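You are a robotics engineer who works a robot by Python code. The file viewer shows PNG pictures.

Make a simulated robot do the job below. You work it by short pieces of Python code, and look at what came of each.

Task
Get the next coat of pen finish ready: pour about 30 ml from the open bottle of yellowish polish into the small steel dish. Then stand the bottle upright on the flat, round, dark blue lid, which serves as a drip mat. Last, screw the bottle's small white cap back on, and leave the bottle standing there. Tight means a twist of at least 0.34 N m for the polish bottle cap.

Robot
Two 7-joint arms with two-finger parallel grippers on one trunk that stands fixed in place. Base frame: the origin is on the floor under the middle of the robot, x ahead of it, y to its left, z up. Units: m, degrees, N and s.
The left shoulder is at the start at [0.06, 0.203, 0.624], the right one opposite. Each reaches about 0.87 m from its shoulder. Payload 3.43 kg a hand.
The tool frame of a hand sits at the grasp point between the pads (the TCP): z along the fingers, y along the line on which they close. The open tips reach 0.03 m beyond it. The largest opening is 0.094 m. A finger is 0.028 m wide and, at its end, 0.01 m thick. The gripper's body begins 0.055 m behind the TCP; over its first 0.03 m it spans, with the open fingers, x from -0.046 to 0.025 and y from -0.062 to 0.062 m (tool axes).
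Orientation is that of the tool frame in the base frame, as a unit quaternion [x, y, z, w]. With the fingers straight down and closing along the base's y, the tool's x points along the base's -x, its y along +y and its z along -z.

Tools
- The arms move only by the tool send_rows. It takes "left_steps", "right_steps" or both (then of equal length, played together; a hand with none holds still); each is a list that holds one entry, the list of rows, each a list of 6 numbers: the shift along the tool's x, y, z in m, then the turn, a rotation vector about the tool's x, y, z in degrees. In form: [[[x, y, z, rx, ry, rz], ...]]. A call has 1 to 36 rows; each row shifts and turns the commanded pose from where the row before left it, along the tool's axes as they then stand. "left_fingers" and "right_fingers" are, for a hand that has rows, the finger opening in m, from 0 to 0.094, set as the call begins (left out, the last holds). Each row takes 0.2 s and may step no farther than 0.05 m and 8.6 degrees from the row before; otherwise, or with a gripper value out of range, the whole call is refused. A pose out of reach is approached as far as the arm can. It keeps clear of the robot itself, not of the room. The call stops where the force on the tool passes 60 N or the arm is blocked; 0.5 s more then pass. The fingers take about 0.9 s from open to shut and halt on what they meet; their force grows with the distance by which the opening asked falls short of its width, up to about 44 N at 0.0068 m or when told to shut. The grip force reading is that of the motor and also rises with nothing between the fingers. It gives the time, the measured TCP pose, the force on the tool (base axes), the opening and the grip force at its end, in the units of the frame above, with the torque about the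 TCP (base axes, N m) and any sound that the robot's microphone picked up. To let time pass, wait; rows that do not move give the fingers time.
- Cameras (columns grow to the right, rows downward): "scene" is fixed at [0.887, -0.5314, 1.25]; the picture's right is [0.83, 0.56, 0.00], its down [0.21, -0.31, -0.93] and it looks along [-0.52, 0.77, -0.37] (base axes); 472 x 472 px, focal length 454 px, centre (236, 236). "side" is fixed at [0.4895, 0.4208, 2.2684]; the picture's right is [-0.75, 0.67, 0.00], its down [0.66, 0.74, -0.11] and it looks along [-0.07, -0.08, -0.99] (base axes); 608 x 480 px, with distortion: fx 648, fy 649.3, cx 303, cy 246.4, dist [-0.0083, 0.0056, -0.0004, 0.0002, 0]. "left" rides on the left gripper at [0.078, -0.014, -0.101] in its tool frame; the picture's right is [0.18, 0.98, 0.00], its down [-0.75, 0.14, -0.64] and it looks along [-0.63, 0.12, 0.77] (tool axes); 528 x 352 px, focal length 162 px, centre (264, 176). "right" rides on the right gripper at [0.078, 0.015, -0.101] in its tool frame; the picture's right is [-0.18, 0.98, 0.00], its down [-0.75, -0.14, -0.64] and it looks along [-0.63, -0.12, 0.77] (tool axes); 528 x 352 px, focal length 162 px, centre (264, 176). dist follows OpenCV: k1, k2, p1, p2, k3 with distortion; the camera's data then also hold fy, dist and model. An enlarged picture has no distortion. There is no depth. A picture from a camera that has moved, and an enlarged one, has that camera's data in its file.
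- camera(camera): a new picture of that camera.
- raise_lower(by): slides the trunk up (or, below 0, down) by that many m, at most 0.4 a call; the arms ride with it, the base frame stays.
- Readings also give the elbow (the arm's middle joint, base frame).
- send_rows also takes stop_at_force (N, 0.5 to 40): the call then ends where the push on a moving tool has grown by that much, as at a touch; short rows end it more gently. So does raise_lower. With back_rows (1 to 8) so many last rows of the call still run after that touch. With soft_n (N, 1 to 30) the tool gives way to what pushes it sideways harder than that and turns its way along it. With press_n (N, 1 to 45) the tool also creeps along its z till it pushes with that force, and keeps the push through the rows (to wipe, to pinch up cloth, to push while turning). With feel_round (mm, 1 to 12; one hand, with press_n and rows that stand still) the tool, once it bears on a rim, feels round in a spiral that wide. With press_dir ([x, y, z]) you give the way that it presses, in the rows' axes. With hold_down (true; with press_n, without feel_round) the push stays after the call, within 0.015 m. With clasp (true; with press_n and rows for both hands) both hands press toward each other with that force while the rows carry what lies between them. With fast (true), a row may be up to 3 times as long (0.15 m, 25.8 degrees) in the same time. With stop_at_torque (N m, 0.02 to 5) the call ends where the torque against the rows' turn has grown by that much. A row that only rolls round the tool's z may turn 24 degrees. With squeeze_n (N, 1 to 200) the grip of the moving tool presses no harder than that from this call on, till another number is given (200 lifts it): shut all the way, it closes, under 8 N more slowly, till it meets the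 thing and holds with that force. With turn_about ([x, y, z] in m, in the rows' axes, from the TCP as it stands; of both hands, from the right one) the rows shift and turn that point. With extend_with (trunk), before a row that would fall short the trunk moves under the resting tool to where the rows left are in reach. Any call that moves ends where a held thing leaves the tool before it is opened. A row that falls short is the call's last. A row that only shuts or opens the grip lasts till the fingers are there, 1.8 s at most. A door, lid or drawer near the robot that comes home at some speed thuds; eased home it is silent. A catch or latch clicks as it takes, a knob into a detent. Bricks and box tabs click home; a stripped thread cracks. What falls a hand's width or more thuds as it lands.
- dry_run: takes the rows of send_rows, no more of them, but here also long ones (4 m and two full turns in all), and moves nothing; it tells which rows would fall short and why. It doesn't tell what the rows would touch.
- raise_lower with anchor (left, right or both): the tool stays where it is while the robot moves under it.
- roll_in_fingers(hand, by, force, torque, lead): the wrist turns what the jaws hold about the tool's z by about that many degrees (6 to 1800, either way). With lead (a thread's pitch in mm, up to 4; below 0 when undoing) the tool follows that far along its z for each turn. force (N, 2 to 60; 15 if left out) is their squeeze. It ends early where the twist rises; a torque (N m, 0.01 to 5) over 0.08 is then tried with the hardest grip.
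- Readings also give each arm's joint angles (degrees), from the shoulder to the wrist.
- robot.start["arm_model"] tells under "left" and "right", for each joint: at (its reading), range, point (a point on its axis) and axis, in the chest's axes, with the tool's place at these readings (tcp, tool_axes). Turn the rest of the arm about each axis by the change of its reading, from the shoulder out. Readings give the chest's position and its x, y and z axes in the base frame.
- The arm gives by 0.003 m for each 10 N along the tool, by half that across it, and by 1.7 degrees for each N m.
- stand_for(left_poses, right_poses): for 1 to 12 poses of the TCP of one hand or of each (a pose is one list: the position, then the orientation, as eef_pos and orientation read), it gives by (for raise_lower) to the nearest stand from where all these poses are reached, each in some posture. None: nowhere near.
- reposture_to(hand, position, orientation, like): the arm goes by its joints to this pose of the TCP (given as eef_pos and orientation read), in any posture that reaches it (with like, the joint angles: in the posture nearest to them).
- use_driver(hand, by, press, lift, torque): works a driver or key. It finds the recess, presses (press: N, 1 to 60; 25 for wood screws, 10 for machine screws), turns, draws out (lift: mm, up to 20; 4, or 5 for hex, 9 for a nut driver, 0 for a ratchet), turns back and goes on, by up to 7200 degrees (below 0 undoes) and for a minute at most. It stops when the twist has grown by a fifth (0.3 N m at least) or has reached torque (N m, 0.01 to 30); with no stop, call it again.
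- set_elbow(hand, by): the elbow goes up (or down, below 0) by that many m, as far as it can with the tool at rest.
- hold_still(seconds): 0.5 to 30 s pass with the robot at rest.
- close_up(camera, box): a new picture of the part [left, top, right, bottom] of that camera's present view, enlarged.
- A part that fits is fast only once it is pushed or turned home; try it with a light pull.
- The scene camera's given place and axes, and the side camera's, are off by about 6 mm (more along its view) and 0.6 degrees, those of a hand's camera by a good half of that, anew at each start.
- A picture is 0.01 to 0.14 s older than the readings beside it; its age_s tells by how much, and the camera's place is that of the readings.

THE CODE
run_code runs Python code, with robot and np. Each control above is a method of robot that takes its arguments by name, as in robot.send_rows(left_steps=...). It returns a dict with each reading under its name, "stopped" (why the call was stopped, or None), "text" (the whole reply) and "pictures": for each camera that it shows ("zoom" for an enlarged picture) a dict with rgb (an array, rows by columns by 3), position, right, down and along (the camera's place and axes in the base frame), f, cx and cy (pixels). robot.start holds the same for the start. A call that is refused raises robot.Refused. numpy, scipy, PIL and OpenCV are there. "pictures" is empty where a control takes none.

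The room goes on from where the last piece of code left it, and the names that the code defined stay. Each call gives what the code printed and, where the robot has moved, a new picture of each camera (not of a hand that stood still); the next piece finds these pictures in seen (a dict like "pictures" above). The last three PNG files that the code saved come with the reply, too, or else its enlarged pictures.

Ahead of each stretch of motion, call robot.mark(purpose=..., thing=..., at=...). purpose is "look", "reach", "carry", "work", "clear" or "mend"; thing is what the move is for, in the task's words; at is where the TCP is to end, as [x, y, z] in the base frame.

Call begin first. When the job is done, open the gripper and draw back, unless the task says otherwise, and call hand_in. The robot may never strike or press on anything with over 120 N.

Request:
begin()

```text
The code runs in /workdir/runs/start0.
time_s: 0.0
left_eef_pos: [0.1511, 0.4747, 0.7822]
left_orientation: [0.0, 1.0, 0.001, 0.0]
left_wrist_force: [-0.4, 0.8, 0.1]
left_moment: [-0.02, 0.03, 0.0]
left_finger_gap: 0.0941
left_gripper_force: 0.0
left_joint angles: [34.3, -31.6, -9.0, 104.8, -19.3, 91.8, -45.7]
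left_elbow: [-0.0675, 0.2357, 0.9424]
right_eef_pos: [0.4228, -0.2021, 0.725]
right_orientation: [-0.001, 1.0, -0.001, -0.001]
right_wrist_force: [-0.9, -0.4, 0.0]
right_moment: [0.01, 0.0, -0.01]
right_finger_gap: 0.0937
right_gripper_force: 0.1
right_joint angles: [-13.5, 3.2, 2.3, 102.4, -19.5, 80.3, 20.0]
right_elbow: [0.1123, -0.306, 0.9493]
trunk travel left (down, up): [-0.179, 0.071]
chest position: [0.0052, 0.0033, 0.6246]
chest axes: [[1.0, 0.0, -0.0062], [0.0, 1.0, -0.006], [0.0062, 0.006, 1.0]]
at 0 s; pictures: scene, right, left, side
```

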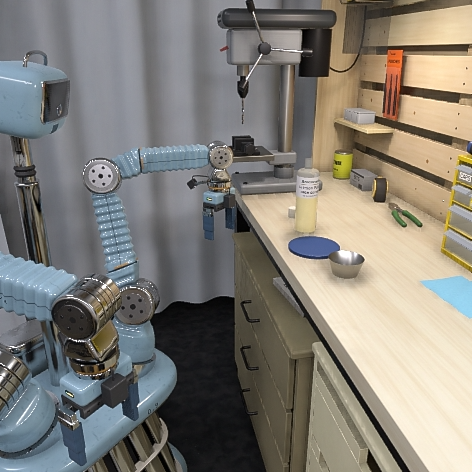

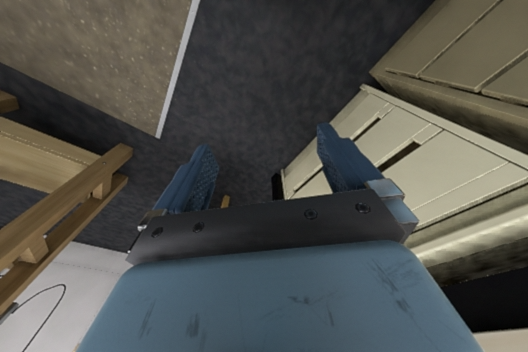

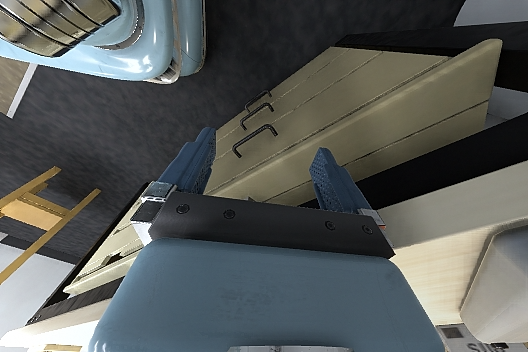

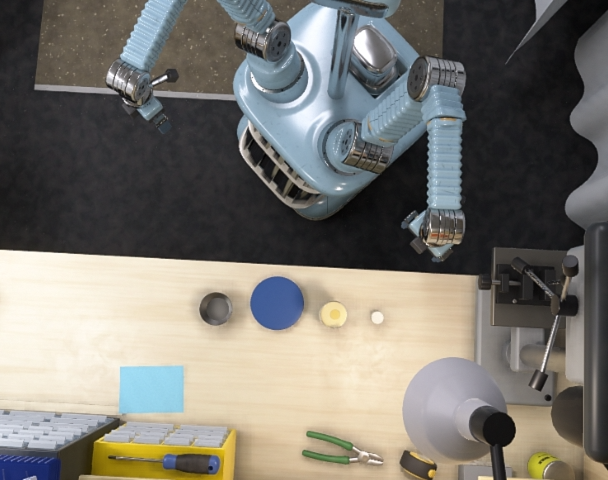

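```python
from PIL import Image
import json
print({k:v for k,v in robot.start.items() if k not in ('pictures','text')})
for k,p in robot.start['pictures'].items():
    print(k,{a:b for a,b in p.items() if a!='rgb'})
z1=robot.close_up(camera='scene',box=[270,155,380,290])
z2=robot.close_up(camera='side',box=[190,250,400,370])
for z in (z1,z2):
    print(z['text']); print({a:b for a,b in z['pictures']['zoom'].items() if a!='rgb'}, z['pictures']['zoom']['rgb'].shape)
```

```text
{'stopped': None, 'time_s': 0.0, 'left_eef_pos': [0.1511, 0.4747, 0.7822], 'left_orientation': [0.0, 1.0, 0.001, 0.0], 'left_wrist_force': [-0.4, 0.8, 0.1], 'left_moment': [-0.02, 0.03, 0.0], 'left_finger_gap': 0.0941, 'left_gripper_force': 0.0, 'left_joint angles': [34.3, -31.6, -9.0, 104.8, -19.3, 91.8, -45.7], 'left_elbow': [-0.0675, 0.2357, 0.9424], 'right_eef_pos': [0.4228, -0.2021, 0.725], 'right_orientation': [-0.001, 1.0, -0.001, -0.001], 'right_wrist_force': [-0.9, -0.4, 0.0], 'right_moment': [0.01, 0.0, -0.01], 'right_finger_gap': 0.0937, 'right_gripper_force': 0.1, 'right_joint angles': [-13.5, 3.2, 2.3, 102.4, -19.5, 80.3, 20.0], 'right_elbow': [0.1123, -0.306, 0.9493], 'trunk travel left (down, up)': [-0.179, 0.071], 'chest position': [0.0052, 0.0033, 0.6246], 'chest axes': [[1.0, 0.0, -0.0062], [0.0, 1.0, -0.006], [0.0062, 0.006, 1.0]], 'arm_model': {'left': {'at': [34.35, -31.58, -8.95, 104.8, -19.32, 91.84, -45.74], 'range': [[-129.0, 129.0], [-84.0, 118.0], [-147.0, 147.0], [2.0, 147.0], [-164.0, 164.0], [-115.0, 115.0], [-172.0, 172.0]], 'point': [[0.0571, 0.1445, -0.1508], [0.0561, 0.1991, 0.0016], [0.0111, 0.2, 0.0942], [-0.0721, 0.2293, 0.3206], [-0.0112, 0.3091, 0.3599], [0.139, 0.4632, 0.3703], [0.1398, 0.464, 0.3003]], 'axis': [[-0.0058, 0.3373, 0.9414], [-0.5625, 0.7773, -0.282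], [0.4379, -0.0092, -0.899], [-0.6647, 0.6699, -0.3307], [-0.6971, -0.7154, -0.048], [-0.7162, 0.6979, -0.0002], [-0.0112, -0.0112, 0.9999]], 'slides': [False, False, False, False, False, False, False], 'tcp': [0.1413, 0.4655, 0.1653], 'tool_axes': [[-1.0, 0.0, -0.0112], [-0.0001, 0.9999, 0.0112], [0.0112, 0.0112, -0.9999]]}, 'right': {'at': [-13.53, 3.17, 2.25, 102.36, -19.49, 80.33, 19.97], 'range': [[-129.0, 129.0], [-84.0, 118.0], [-147.0, 147.0], [2.0, 147.0], [-164.0, 164.0], [-115.0, 115.0], [-172.0, 172.0]], 'point': [[0.0571, -0.1501, -0.1525], [0.0562, -0.2065, -0.0008], [0.0611, -0.2411, 0.0961], [0.1077, -0.3118, 0.3238], [0.211, -0.2872, 0.3422], [0.4109, -0.2141, 0.309], [0.4117, -0.2133, 0.239]], 'axis': [[0.0058, 0.3485, -0.9373], [-0.236, 0.9113, 0.3374], [0.048, -0.3358, 0.9407], [-0.274, 0.9012, 0.3357], [0.928, 0.3394, -0.1538], [-0.3425, 0.9395, 0.0065], [0.0113, 0.011, -0.9999]], 'slides': [False, False, False, False, False, False, False], 'tcp': [0.4132, -0.2118, 0.1041], 'tool_axes': [[-1.0, -0.001, -0.0113], [-0.0011, 0.9999, 0.011], [0.0113, 0.011, -0.9999]]}}}
scene {'position': array([ 0.887 , -0.5314,  1.25  ]), 'right': array([0.8267, 0.5626, 0.    ]), 'down': array([ 0.2103, -0.309 , -0.9275]), 'along': array([-0.5219,  0.7668, -0.3738]), 'f': 454.1, 'cx': 236.0, 'cy': 236.0, 'age_s': 0.095}
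right {'position': array([ 0.346 , -0.1887,  0.8255]), 'right': array([ 0.185 ,  0.9828, -0.0016]), 'down': array([ 0.7548, -0.141 ,  0.6407]), 'along': array([ 0.6294, -0.1198, -0.7678]), 'f': 161.9, 'cx': 264.0, 'cy': 176.0, 'age_s': 0.125}
left {'position': array([0.0727, 0.4608, 0.8827]), 'right': array([-1.845e-01,  9.828e-01, -8.000e-04]), 'down': array([0.7543, 0.1421, 0.6409]), 'along': array([ 0.63  ,  0.1176, -0.7676]), 'f': 161.9, 'cx': 264.0, 'cy': 176.0, 'age_s': 0.111}
side {'position': array([0.4895, 0.4208, 2.2684]), 'right': array([-0.7465,  0.6654,  0.    ]), 'down': array([ 0.6612,  0.7417, -0.1125]), 'along': array([-0.0749, -0.084 , -0.9936]), 'f': 648.0, 'cx': 303.0, 'cy': 246.4, 'fy': 649.3, 'dist': array([-0.0083,  0.0056, -0.0004,  0.0002,  0.    ]), 'model': 'radial', 'age_s': 0.118}
3.50 times; it has an f, cx and cy of its own
{'position': array([ 0.887 , -0.5314,  1.25  ]), 'right': array([0.8267, 0.5626, 0.    ]), 'down': array([ 0.2103, -0.309 , -0.9275]), 'along': array([-0.5219,  0.7668, -0.3738]), 'f': 1587.8, 'cx': -75.2, 'cy': 283.2, 'age_s': 0.095} (472, 472, 3)
2.89 times; it has an f, cx and cy of its own
{'position': array([0.4895, 0.4208, 2.2684]), 'right': array([-0.7465,  0.6654,  0.    ]), 'down': array([ 0.6612,  0.7417, -0.1125]), 'along': array([-0.0749, -0.084 , -0.9936]), 'f': 1874.6, 'cx': 327.1, 'cy': 56.0, 'age_s': 0.118} (480, 608, 3)
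at 0 s; pictures: 002_zoom.png, 003_zoom.png
```

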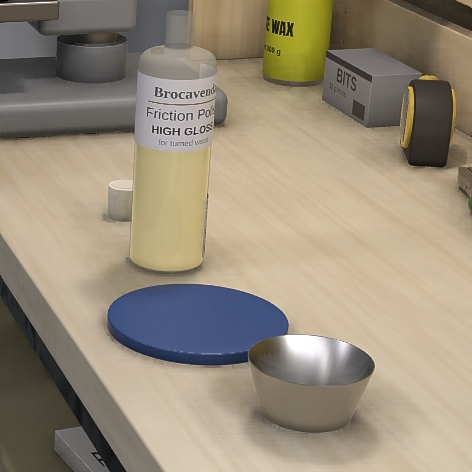

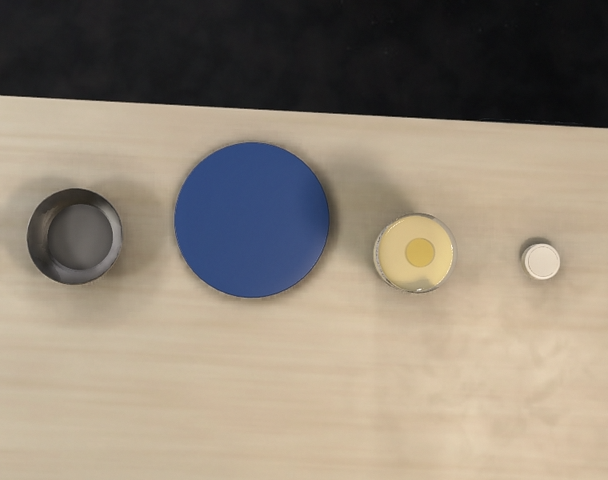

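```python
import cv2
from scipy.spatial.transform import Rotation as R
def ray(p,u,v):
    d=p['along']+p['right']*(u-p['cx'])/p['f']+p['down']*(v-p['cy'])/p.get('fy',p['f'])
    return np.array(p['position']),d/np.linalg.norm(d)
def proj(p,X):
    d=np.asarray(X)-p['position']
    z=d@p['along']
    return np.stack([p['cx']+p['f']*(d@p['right'])/z,p['cy']+p.get('fy',p['f'])*(d@p['down'])/z],-1)
def tri(*rs):
    A=np.zeros((3,3));b=np.zeros(3)
    for o,d in rs:
        M=np.eye(3)-np.outer(d,d);A+=M;b+=M@o
    X=np.linalg.solve(A,b)
    return X,[np.linalg.norm(np.cross(X-o,d)) for o,d in rs]
def atz(r,z):
    o,d=r; return o+d*(z-o[2])/d[2]
def zoom(cam,box,name=None,s=2):
    z=robot.close_up(camera=cam,box=box)['pictures']['zoom']
    if name:
        Image.fromarray(z['rgb']).resize((z['rgb'].shape[1]*s,z['rgb'].shape[0]*s),Image.LANCZOS).save(name)
    return z
A=zoom('scene',[268,160,347,239],'a.png')
B=zoom('scene',[286,220,368,300],'b.png')
C=zoom('side',[300,275,401,355],'c.png')
D=zoom('side',[192,260,310,350])
```

```text
at 0 s; pictures: a.png, b.png, c.png
```

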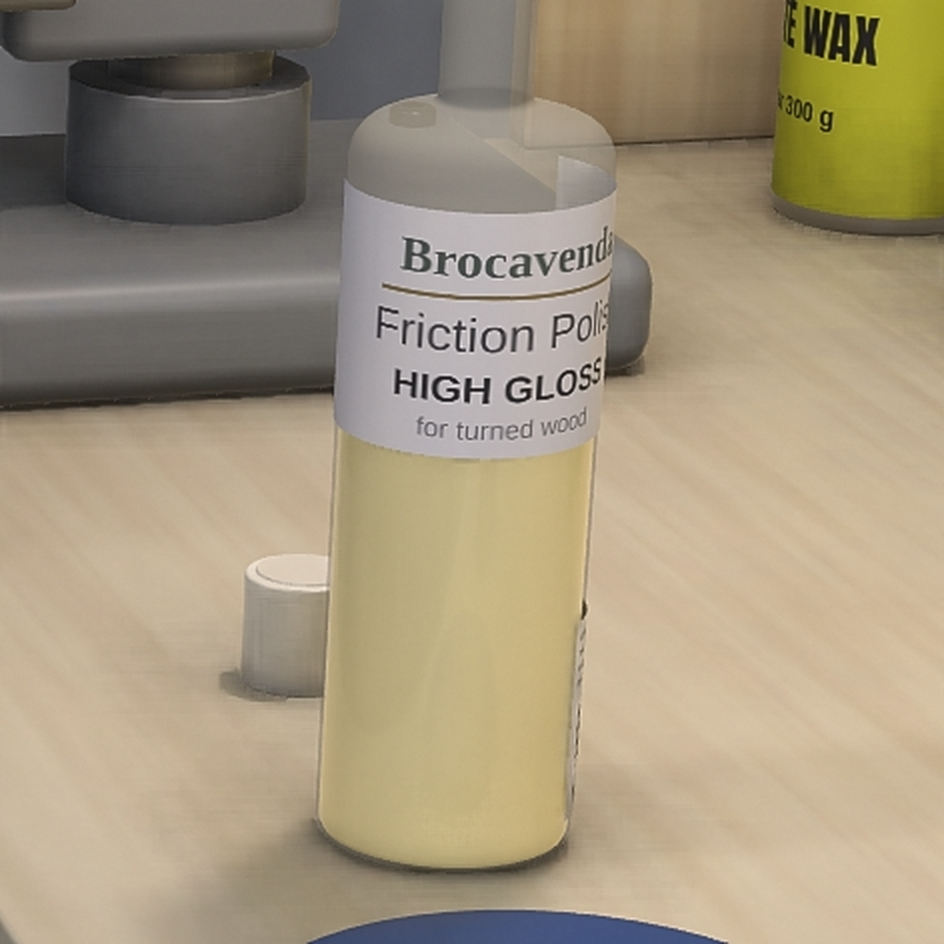

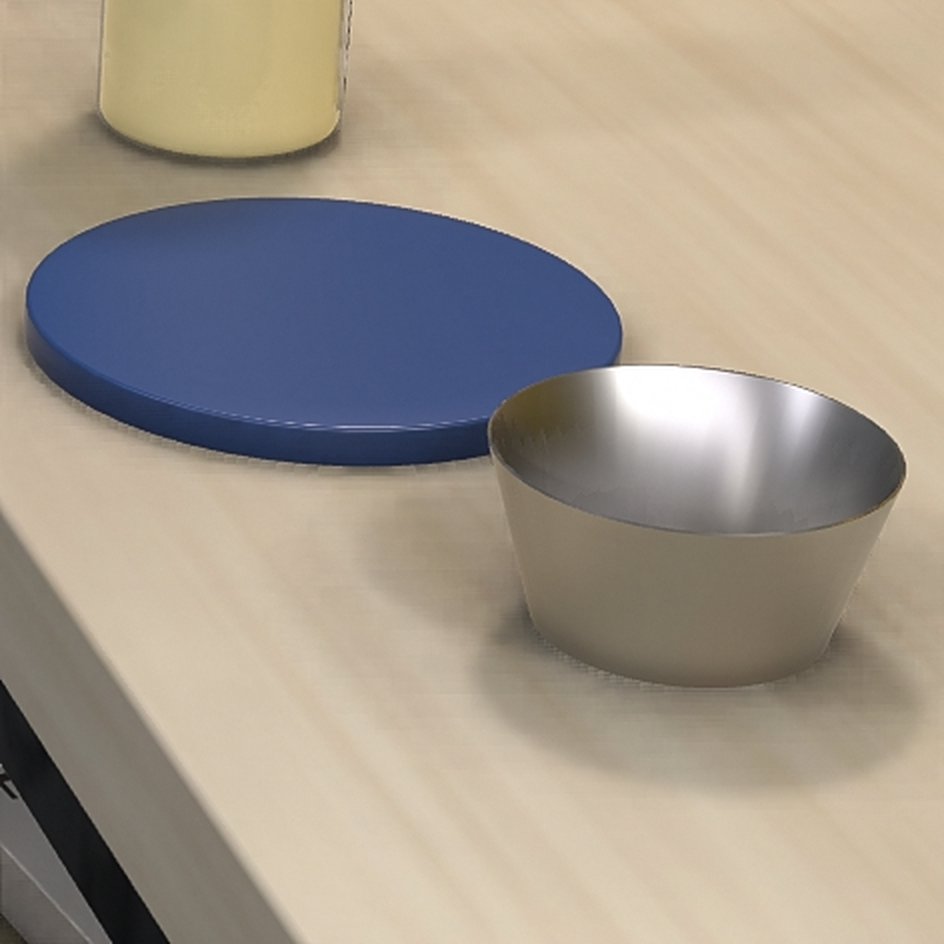

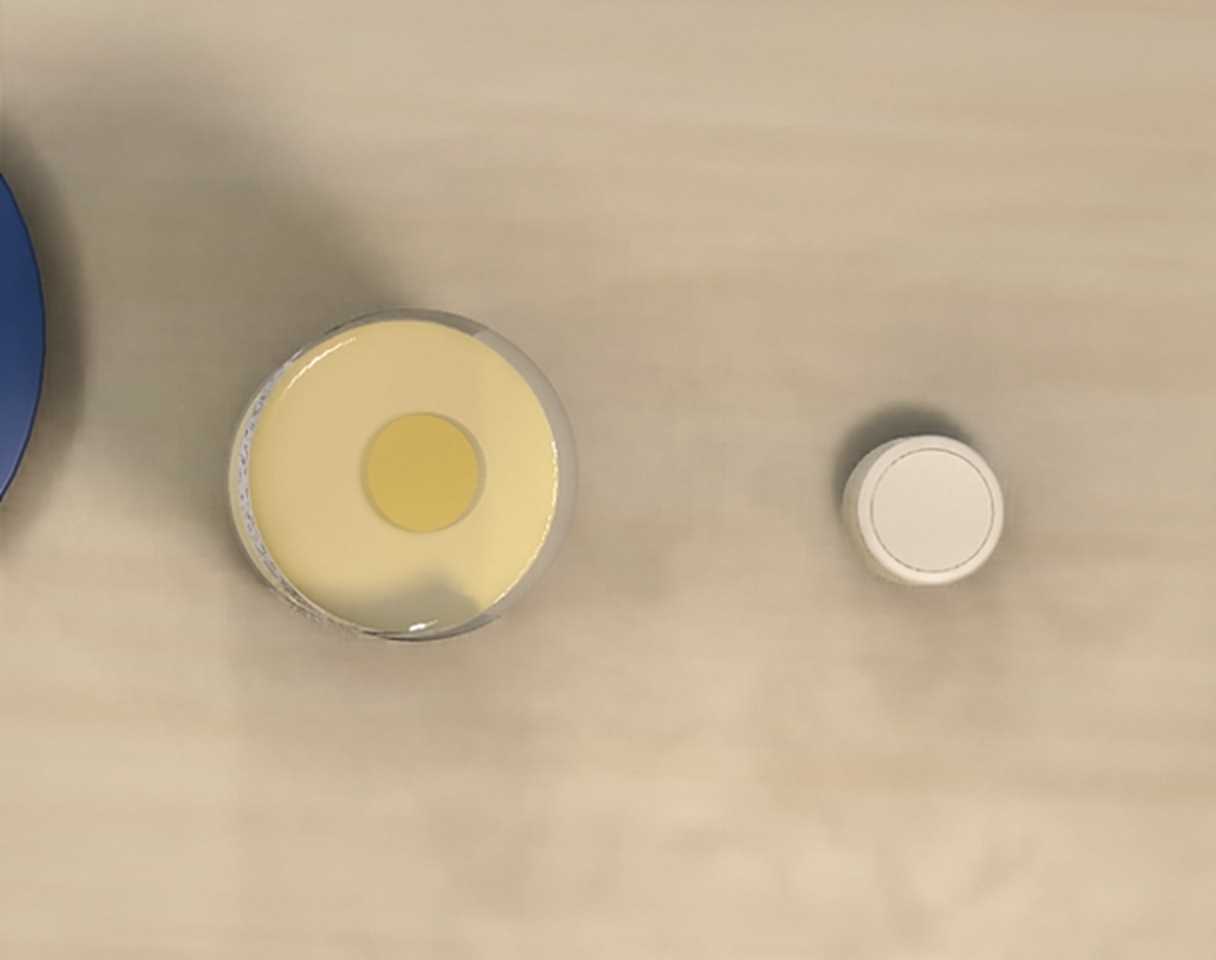

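```python
E=zoom('scene',[270,140,349,219],'e.png')
Image.fromarray(D['rgb']).resize((1216,960),Image.LANCZOS).save('d.png')
print('cap top',tri(ray(A,303/2,571/2),ray(C,931/2,509/2)))
p1=z1['pictures']['zoom'];p2=z2['pictures']['zoom']
print('lid top',tri(ray(B,324/2,313/2),ray(p2,252,219)))
print('dish rim',tri(ray(B,697/2,449/2),ray(p2,74.5,236)))
print('neck',tri(ray(p1,179,13),ray(C,424/2,472/2)))
```

```text
cap top (array([0.36237701, 0.52202049, 0.86185579]), [np.float64(0.004097314268138232), np.float64(0.0040973142681382385)])
lid top (array([0.50377006, 0.35370276, 0.84298669]), [np.float64(0.0038006737617043954), np.float64(0.0038006737617042683)])
dish rim (array([0.60943783, 0.27665825, 0.87025731]), [np.float64(0.004468160417898101), np.float64(0.004468160417898123)])
neck (array([0.43204267, 0.45223875, 1.01674852]), [np.float64(0.004598166788276965), np.float64(0.004598166788277133)])
at 0 s; pictures: e.png, d.png
```

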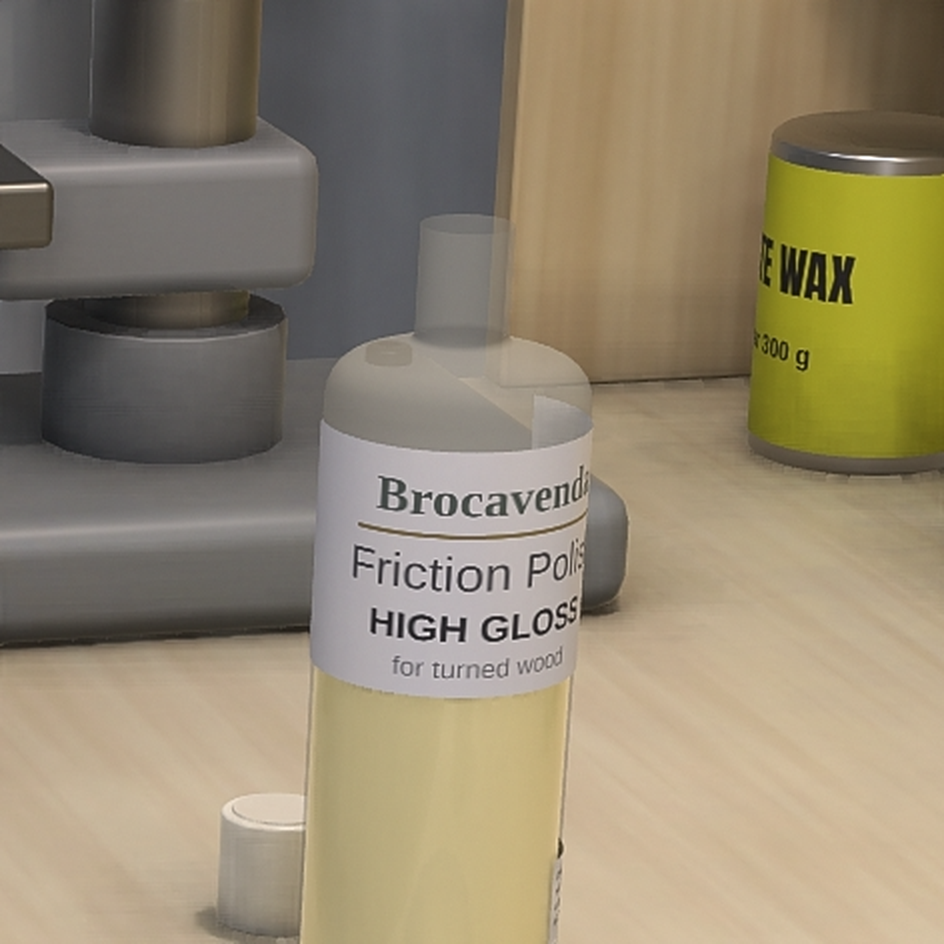

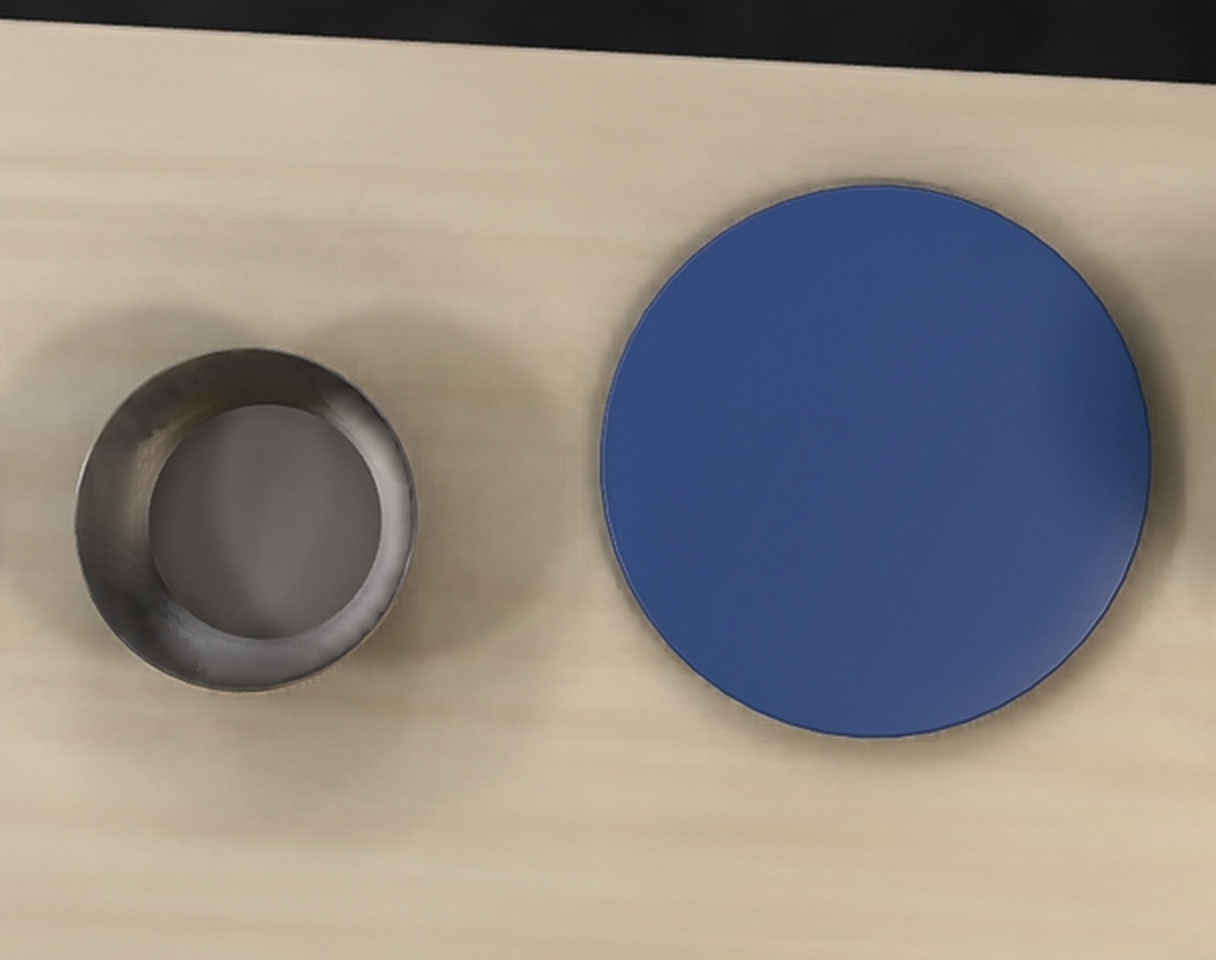

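```python
S=robot.start
def pose(r,h): return np.array(r[h+'_eef_pos']),R.from_quat(r[h+'_orientation'])
def fingerpts(r,h):
    p,Q=pose(r,h); g=r[h+'_finger_gap']/2
    return np.array([p+Q.apply([x,s*y,z]) for s in(-1,1) for y in (g,g+0.01) for x in(-0.014,0.014) for z in (0.03,)]+[p])
def over(z,pts,name,s=2,col=(255,0,0),rad=2):
    im=np.array(Image.fromarray(z['rgb']).resize((z['rgb'].shape[1]*s,z['rgb'].shape[0]*s),Image.LANCZOS))
    for u,v in proj(z,np.array(pts)).reshape(-1,2):
        if abs(u)<5000 and abs(v)<5000: cv2.circle(im,(int(round(u*s)),int(round(v*s))),rad,col,-1)
    Image.fromarray(im).save(name)
GL=zoom('scene',[178,170,257,249]); over(GL,fingerpts(S,'left'),'gl.png')
GR=zoom('scene',[45,360,157,472]); over(GR,fingerpts(S,'right'),'gr.png')
GS=zoom('side',[95,55,209,145]); over(GS,fingerpts(S,'right'),'gs.png')
```

```text
at 0 s; pictures: gl.png, gr.png, gs.png
```

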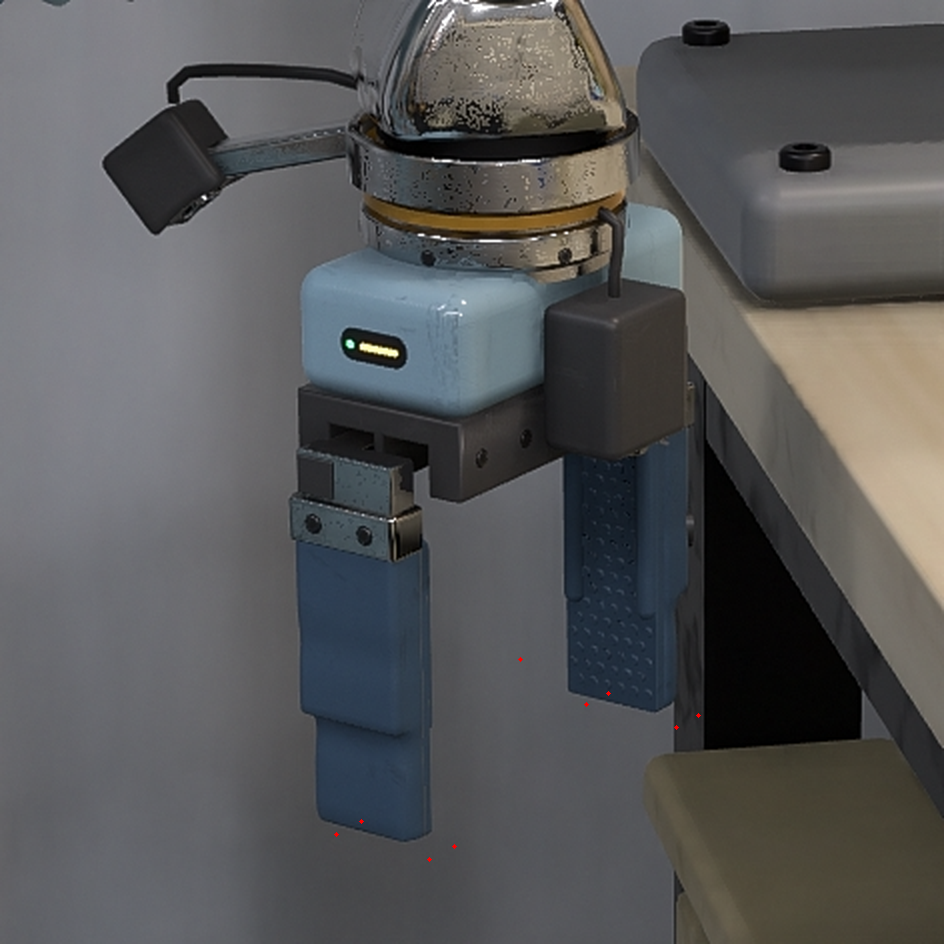

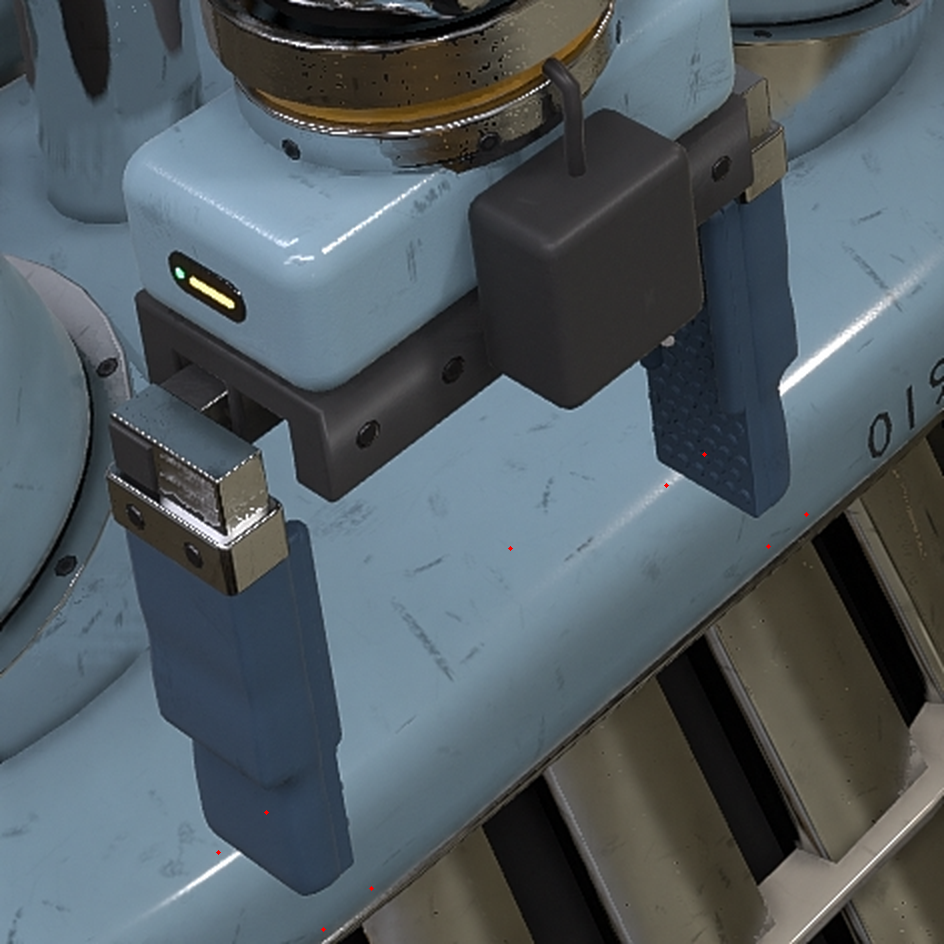

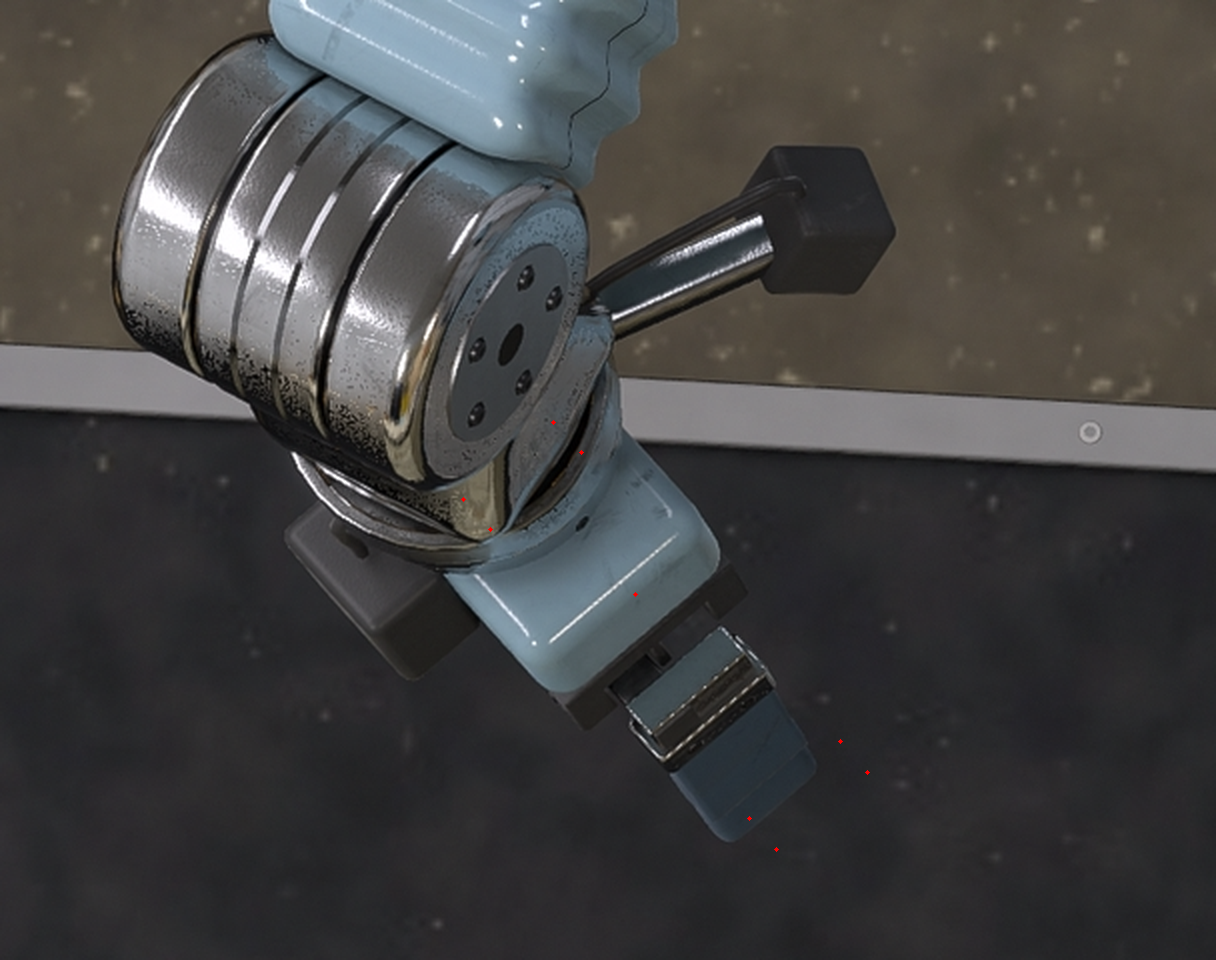

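```python
GS2=zoom('side',[378,190,479,270]); over(GS2,fingerpts(S,'left'),'gs2.png')
HL=zoom('left',[160,90,370,230]); over(HL,fingerpts(S,'left'),'hl.png')
HR=zoom('right',[160,90,370,230]); over(HR,fingerpts(S,'right'),'hr.png')
```

```text
at 0 s; pictures: gs2.png, hl.png, hr.png
```

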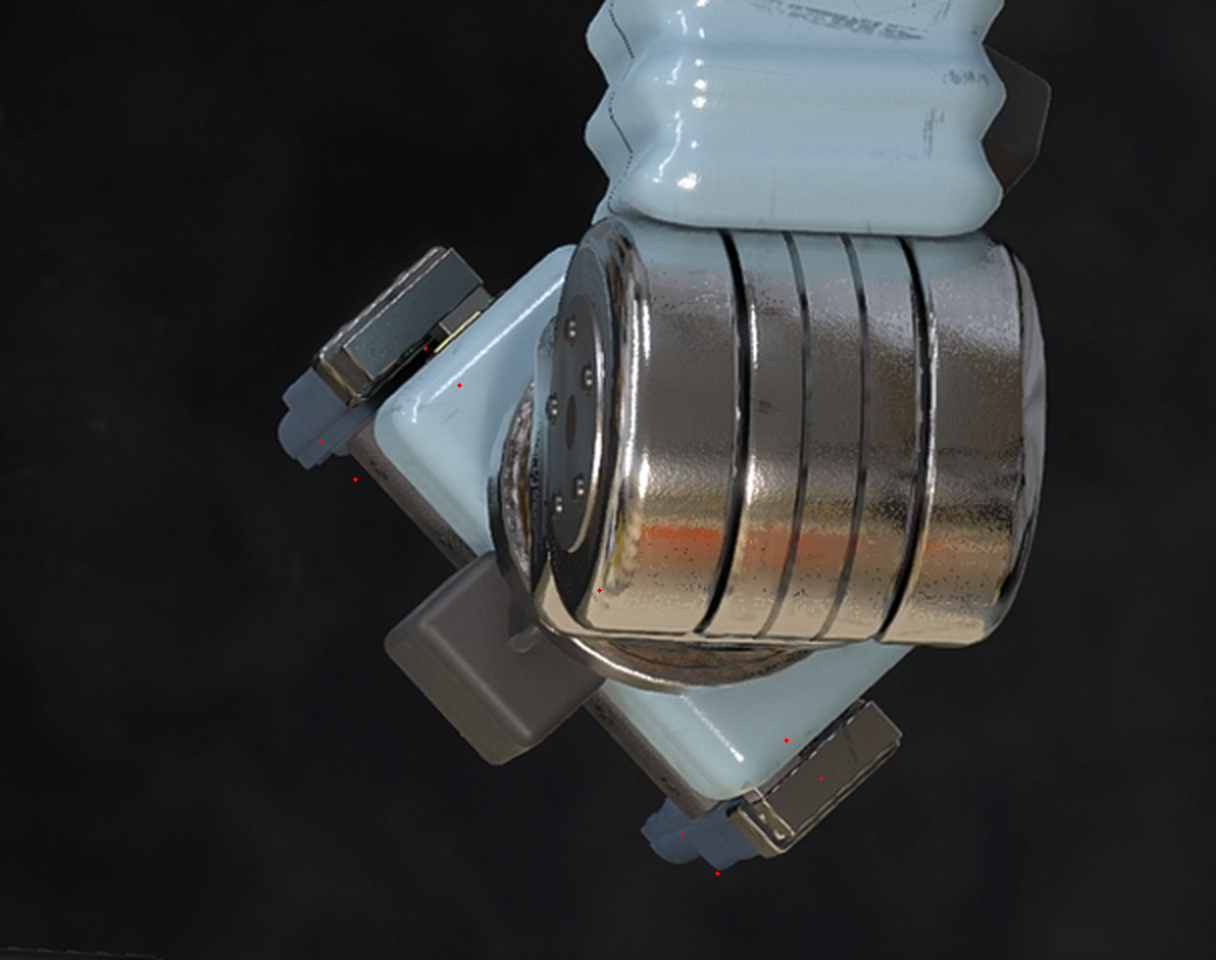

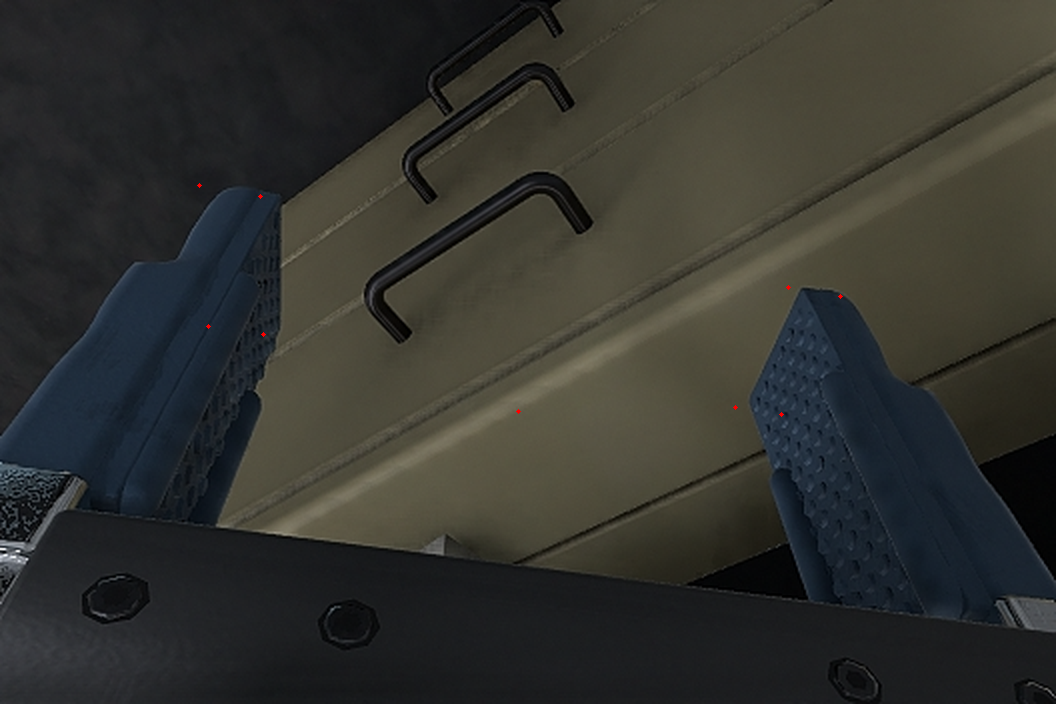

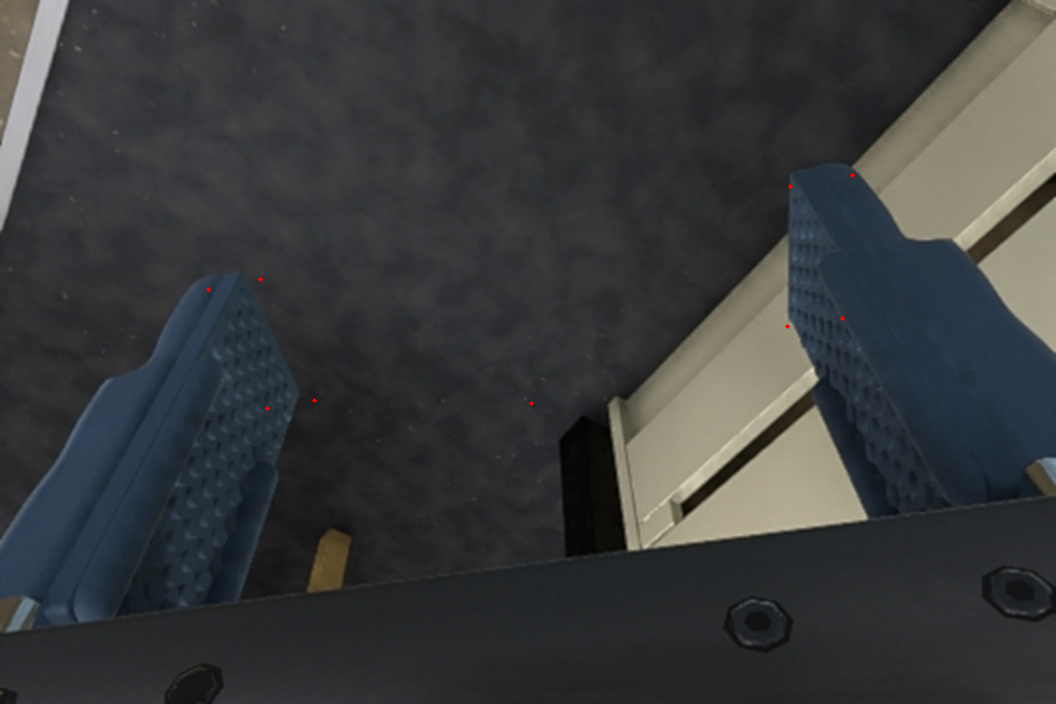

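```python
from scipy.optimize import least_squares
CAMS=['scene','side','left','right']
corr={c:np.zeros(6) for c in CAMS}
def fix(p,cam,c=None):
    c=corr[cam] if c is None else c
    M=np.array([p['right'],p['down'],p['along']]).T
    U,_,Vt=np.linalg.svd(M);M=U@Vt
    M2=M@R.from_rotvec(c[3:]).as_matrix()
    q=dict(p);q['position']=np.array(p['position'])+M@c[:3];q['right'],q['down'],q['along']=M2.T
    return q
def tp(r,h,x,s,z=0.03,e=0):
    p,Q=pose(r,h);return p+Q.apply([x,s*(r[h+'_finger_gap']/2+e),z])
obs=[] # cam, pic, point(name or xyz), u,v (2x px), sigma in m
w=0.014
obs+=[('left',HL,tp(S,'left',w,-1),280,195,.0006),('left',HL,tp(S,'left',-w,-1),281,332,.0008),('left',HL,tp(S,'left',w,1),803,289,.0006),('left',HL,tp(S,'left',-w,1),749,402,.0006)]
obs+=[('right',HR,tp(S,'right',w,-1),241,273,.0006),('right',HR,tp(S,'right',-w,-1),298,393,.0006),('right',HR,tp(S,'right',w,1),791,176,.0006),('right',HR,tp(S,'right',-w,1),789,318,.0008)]
obs+=[('scene',GL,tp(S,'left',w,1),568,691,.001),('scene',GL,tp(S,'left',-w,1),658,712,.001),('scene',GL,tp(S,'left',-w,-1),432,831,.001)]
obs+=[('scene',GR,tp(S,'right',w,1),659,460,.001),('scene',GR,tp(S,'right',-w,1),756,517,.001),('scene',GR,tp(S,'right',-w,-1),353,863,.001)]
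obs+=[('side',GS2,tp(S,'left',-w,-1),307,470,.001),('side',GS2,tp(S,'left',-w,1),640,830,.001)]
obs+=[('side',GS,tp(S,'right',w,1,e=.01),820,768,.0015),('side',GS,tp(S,'right',-w,1,e=.01),728,846,.0015)]
obs+=[('scene',A,'cap',303,571,.001),('side',C,'cap',932,509,.0005),('scene',B,'lid',324,311,.001),('side',D,'lid',875,461,.0005),
      ('scene',B,'dish',696,446,.001),('side',D,'dish',246,519,.0005),('scene',E,'neck',468,224,.0005),('side',C,'neck',424,472,.0005)]
P={'cap':np.array([.362,.522,.862]),'lid':np.array([.504,.354,.843]),'dish':np.array([.609,.277,.87]),'neck':np.array([.432,.452,1.017])}
def solve(verbose=False):
    names=sorted({o[2] for o in obs if isinstance(o[2],str)})
    def res(x):
        out=[]
        for i,c in enumerate(CAMS):
            k=1 if i<2 else .55
            out+=list(x[6*i:6*i+6]/(k*np.array([.004,.004,.007,.006,.006,.006])))
        for cam,pic,pt,u,v,sg in obs:
            i=CAMS.index(cam);q=fix(pic,cam,x[6*i:6*i+6])
            X=x[24+3*names.index(pt):][:3] if isinstance(pt,str) else pt
            d=(X-q['position'])@q['along']
            out+=list((proj(q,X)-np.array([u,v])/2)*d/q['f']/sg)
        return np.array(out)
    x0=np.concatenate([corr[c] for c in CAMS]+[P[n] for n in names])
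    s=least_squares(res,x0,x_scale=0.005)
    sd=np.sqrt(np.diag(np.linalg.pinv(s.jac.T@s.jac)))
    for i,c in enumerate(CAMS): corr[c]=s.x[6*i:6*i+6]; print(c,np.round(corr[c][:3]*1000,1),np.round(np.degrees(corr[c][3:]),2))
    for j,n in enumerate(names): P[n]=s.x[24+3*j:][:3]; print(n,P[n].round(4),(sd[24+3*j:][:3]*1000).round(1))
    if verbose: print(s.fun[24:].reshape(-1,2).round(1).tolist())
solve(True)
Af,Bf,Ef,Cf,Df=fix(A,'scene'),fix(B,'scene'),fix(E,'scene'),fix(C,'side'),fix(D,'side')
def size(p,X,px): return px/2*((X-p['position'])@p['along'])/p['f']
print('lid d',size(Df,P['lid'],551),'dish top d',size(Df,P['dish'],342),'dish bot',size(Df,P['dish']-[0,0,.034],233))
print('neck od',size(Cf,P['neck'],123),size(Ef,P['neck'],96),'id',size(Cf,P['neck'],113),'cap',size(Cf,P['cap'],150),'body',size(Cf,P['neck']-[0,0,.045],334),size(Af,P['neck']-[0,0,.1],262))
def circ(c,r,z,n=40):
    t=np.linspace(0,2*np.pi,n,endpoint=False);return np.stack([c[0]+r*np.cos(t),c[1]+r*np.sin(t),np.full(n,z)],1)
def zfront(p,c,r,v):
    zs=np.linspace(.8,1.05,2501);e=[abs(proj(p,circ(c,r,z,180))[:,1].max()*2-v) for z in zs];return zs[np.argmin(e)]
print('table z: lid',zfront(Bf,P['lid'],.0585,465),'dish',zfront(Bf,P['dish'],.0255,687),'bottle',zfront(Af,P['neck'],.026,870),'cap',zfront(Af,P['cap'],.0135,698))
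print('label low',zfront(Af,P['neck'],.0277,459),'label top',zfront(Af,P['neck'],.0277,212),'neck base',zfront(Ef,P['neck'],.01,348))
```

```text
scene [ 1.8  3.2 -3.8] [-0.02  0.13  0.04]
side [ 1.9 -0.5  3.2] [-0.04  0.27  0.12]
left [-2.9  0.4 -1.2] [-0.02 -0.06 -0.01]
right [1.5 0.5 4.7] [-0.04  0.04 -0.03]
cap [0.3599 0.5301 0.8559] [0.8 0.9 1.5]
dish [0.6075 0.2835 0.8637] [0.9 1.1 1.8]
lid [0.5018 0.3611 0.8366] [0.8 0.9 1.6]
neck [0.4307 0.4594 1.0125] [0.9 1.1 1.4]
[[0.0, 0.0], [-0.1, 0.0], [-0.0, -0.9], [-0.3, 0.9], [0.3, -0.6], [0.5, 1.0], [-0.2, -0.6], [-0.5, 0.4], [-0.4, -0.2], [-0.3, 0.1], [0.7, -0.2], [-1.1, 0.2], [-0.1, 0.9], [1.1, -0.6], [0.5, 0.6], [-0.5, -0.3], [-0.0, -0.1], [0.1, -0.0], [0.2, 0.0], [0.0, -0.1], [-0.1, -0.0], [-0.0, 0.1], [-0.1, -0.0], [-0.0, 0.0], [0.1, 0.0], [0.1, -0.1]]
lid d 0.11757960601856836 dish top d 0.07149355733017013 dish bot 0.049887743147570156
neck od 0.019690199716225914 0.019294631414690053 id 0.01808937047100429 cap 0.027007806880439463 body 0.05538616375320941 0.05446449117850964
table z: lid 0.8299000000000001 dish 0.8294 bottle 0.8315 cap 0.8299000000000001
label low 0.9217000000000001 label top 0.9730000000000001 neck base 0.9896
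at 0 s; pictures: none, as the robot has not moved
```

```python
def ori(az,pitch,roll=0):
    # tool z at azimuth az, pitched down by pitch; tool x up (camera on top); roll about tool z
    a,b=np.radians([az,pitch])
    z=np.array([np.cos(a)*np.cos(b),np.sin(a)*np.cos(b),-np.sin(b)])
    x=np.array([np.cos(a)*np.sin(b),np.sin(a)*np.sin(b),np.cos(b)])
    return R.from_matrix(np.stack([x,np.cross(z,x),z],1))*R.from_euler('z',roll,degrees=True)
def pl(p,Q): return [float(v) for v in list(p)+list(Q.as_quat())]
L=P['lid'];N=P['neck']
for az in (45,55,65,75):
    print('R grasp',az,robot.stand_for(right_poses=[pl([N[0],N[1],.9],ori(az,0))])['text'])
for pitch in (90,75,60,45):
    print('L cap',pitch,robot.stand_for(left_poses=[pl([L[0],L[1],1.027],ori(20,pitch))])['text'])
print('near',robot.stand_for(left_poses=[pl([L[0]-.025,L[1]-.008,1.027],ori(20,90))])['text'])
AM=S['arm_model']
def fk(h,q,chest,axes=None,full=False):
    m=AM[h];T=np.eye(4);pts=[]
    for i in range(7):
        a=np.array(m['axis'][i]);a=a/np.linalg.norm(a);p=np.array(m['point'][i])
        pts.append(T[:3,:3]@p+T[:3,3])
        Rm=R.from_rotvec(a*np.radians(q[i]-m['at'][i])).as_matrix()
        Ti=np.eye(4);Ti[:3,:3]=Rm;Ti[:3,3]=p-Rm@p;T=T@Ti
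    Cm=np.array(S['chest axes']).T
    p=Cm@(T[:3,:3]@m['tcp']+T[:3,3])+chest
    Q=R.from_matrix(Cm@T[:3,:3]@np.array(m['tool_axes']).T)
    if full: return p,Q,np.array(pts)@Cm.T+chest
    return p,Q
def ik(h,p,Q,q0,chest):
    rg=np.array(AM[h]['range']);q0=np.clip(q0,rg[:,0]+1e-3,rg[:,1]-1e-3)
    def f(q):
        a,b=fk(h,q,chest);return np.concatenate([(a-p)*1000,(Q.inv()*b).as_rotvec()*200,(q-q0)*0.02])
    s=least_squares(f,q0,bounds=(rg[:,0],rg[:,1]));return s.x,np.linalg.norm(s.fun[:6])
ch0=np.array(S['chest position']);ch1=ch0+[0,0,.07]
print(fk('left',S['left_joint angles'],ch0)[0])
np.set_printoptions(suppress=True,precision=4,linewidth=160)
```

```text
R grasp 45 by: 0.0
R grasp 55 by: 0.0
R grasp 65 by: 0.0
R grasp 75 by: 0.0
L cap 90 by: None
L cap 75 by: None
L cap 60 by: None
L cap 45 by: None
near by: None
[0.1475683  0.46987924 0.78623178]
at 0 s; pictures: scene, side
```

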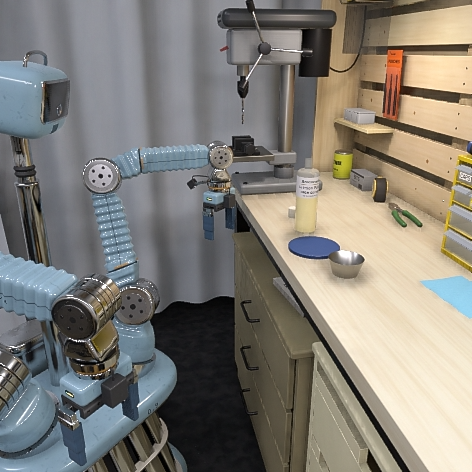

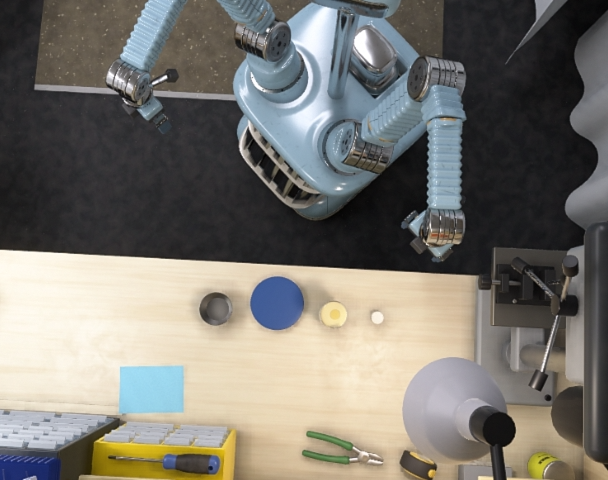

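```python
def sf(h,p,Q):
    r=robot.stand_for(**{h+'_poses':[pl(p,Q)]});return r.get('by')
capc=np.array([L[0],L[1],1.012])
for roll in (180,0):
  for pitch in (75,60,45,30,15,0):
    print(roll,pitch,[(az,sf('left',capc-ori(az,pitch).apply([0,0,.016]),ori(az,pitch,roll))) for az in (-70,-45,-20,0,20,45,70,95)])
```

```text
180 75 [(-70, None), (-45, None), (-20, None), (0, None), (20, None), (45, None), (70, None), (95, None)]
180 60 [(-70, None), (-45, None), (-20, None), (0, None), (20, None), (45, None), (70, None), (95, None)]
180 45 [(-70, None), (-45, None), (-20, None), (0, None), (20, 0.0), (45, None), (70, None), (95, None)]
180 30 [(-70, None), (-45, None), (-20, 0.0), (0, 0.0), (20, 0.0), (45, 0.0), (70, 0.0), (95, None)]
180 15 [(-70, None), (-45, 0.0), (-20, 0.0), (0, 0.0), (20, 0.0), (45, 0.0), (70, 0.0), (95, None)]
180 0 [(-70, None), (-45, 0.0), (-20, 0.0), (0, 0.0), (20, 0.0), (45, 0.0), (70, 0.0), (95, 0.0)]
0 75 [(-70, None), (-45, None), (-20, None), (0, None), (20, None), (45, None), (70, None), (95, None)]
0 60 [(-70, None), (-45, None), (-20, None), (0, None), (20, None), (45, None), (70, None), (95, None)]
0 45 [(-70, None), (-45, None), (-20, None), (0, None), (20, 0.0), (45, None), (70, None), (95, None)]
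0 30 [(-70, None), (-45, None), (-20, 0.0), (0, 0.0), (20, 0.0), (45, 0.0), (70, 0.0), (95, None)]
0 15 [(-70, None), (-45, 0.0), (-20, 0.0), (0, 0.0), (20, 0.0), (45, 0.0), (70, 0.0), (95, None)]
0 0 [(-70, None), (-45, 0.0), (-20, 0.0), (0, 0.0), (20, 0.0), (45, 0.0), (70, 0.0), (95, 0.0)]
at 0 s; pictures: scene, side
```

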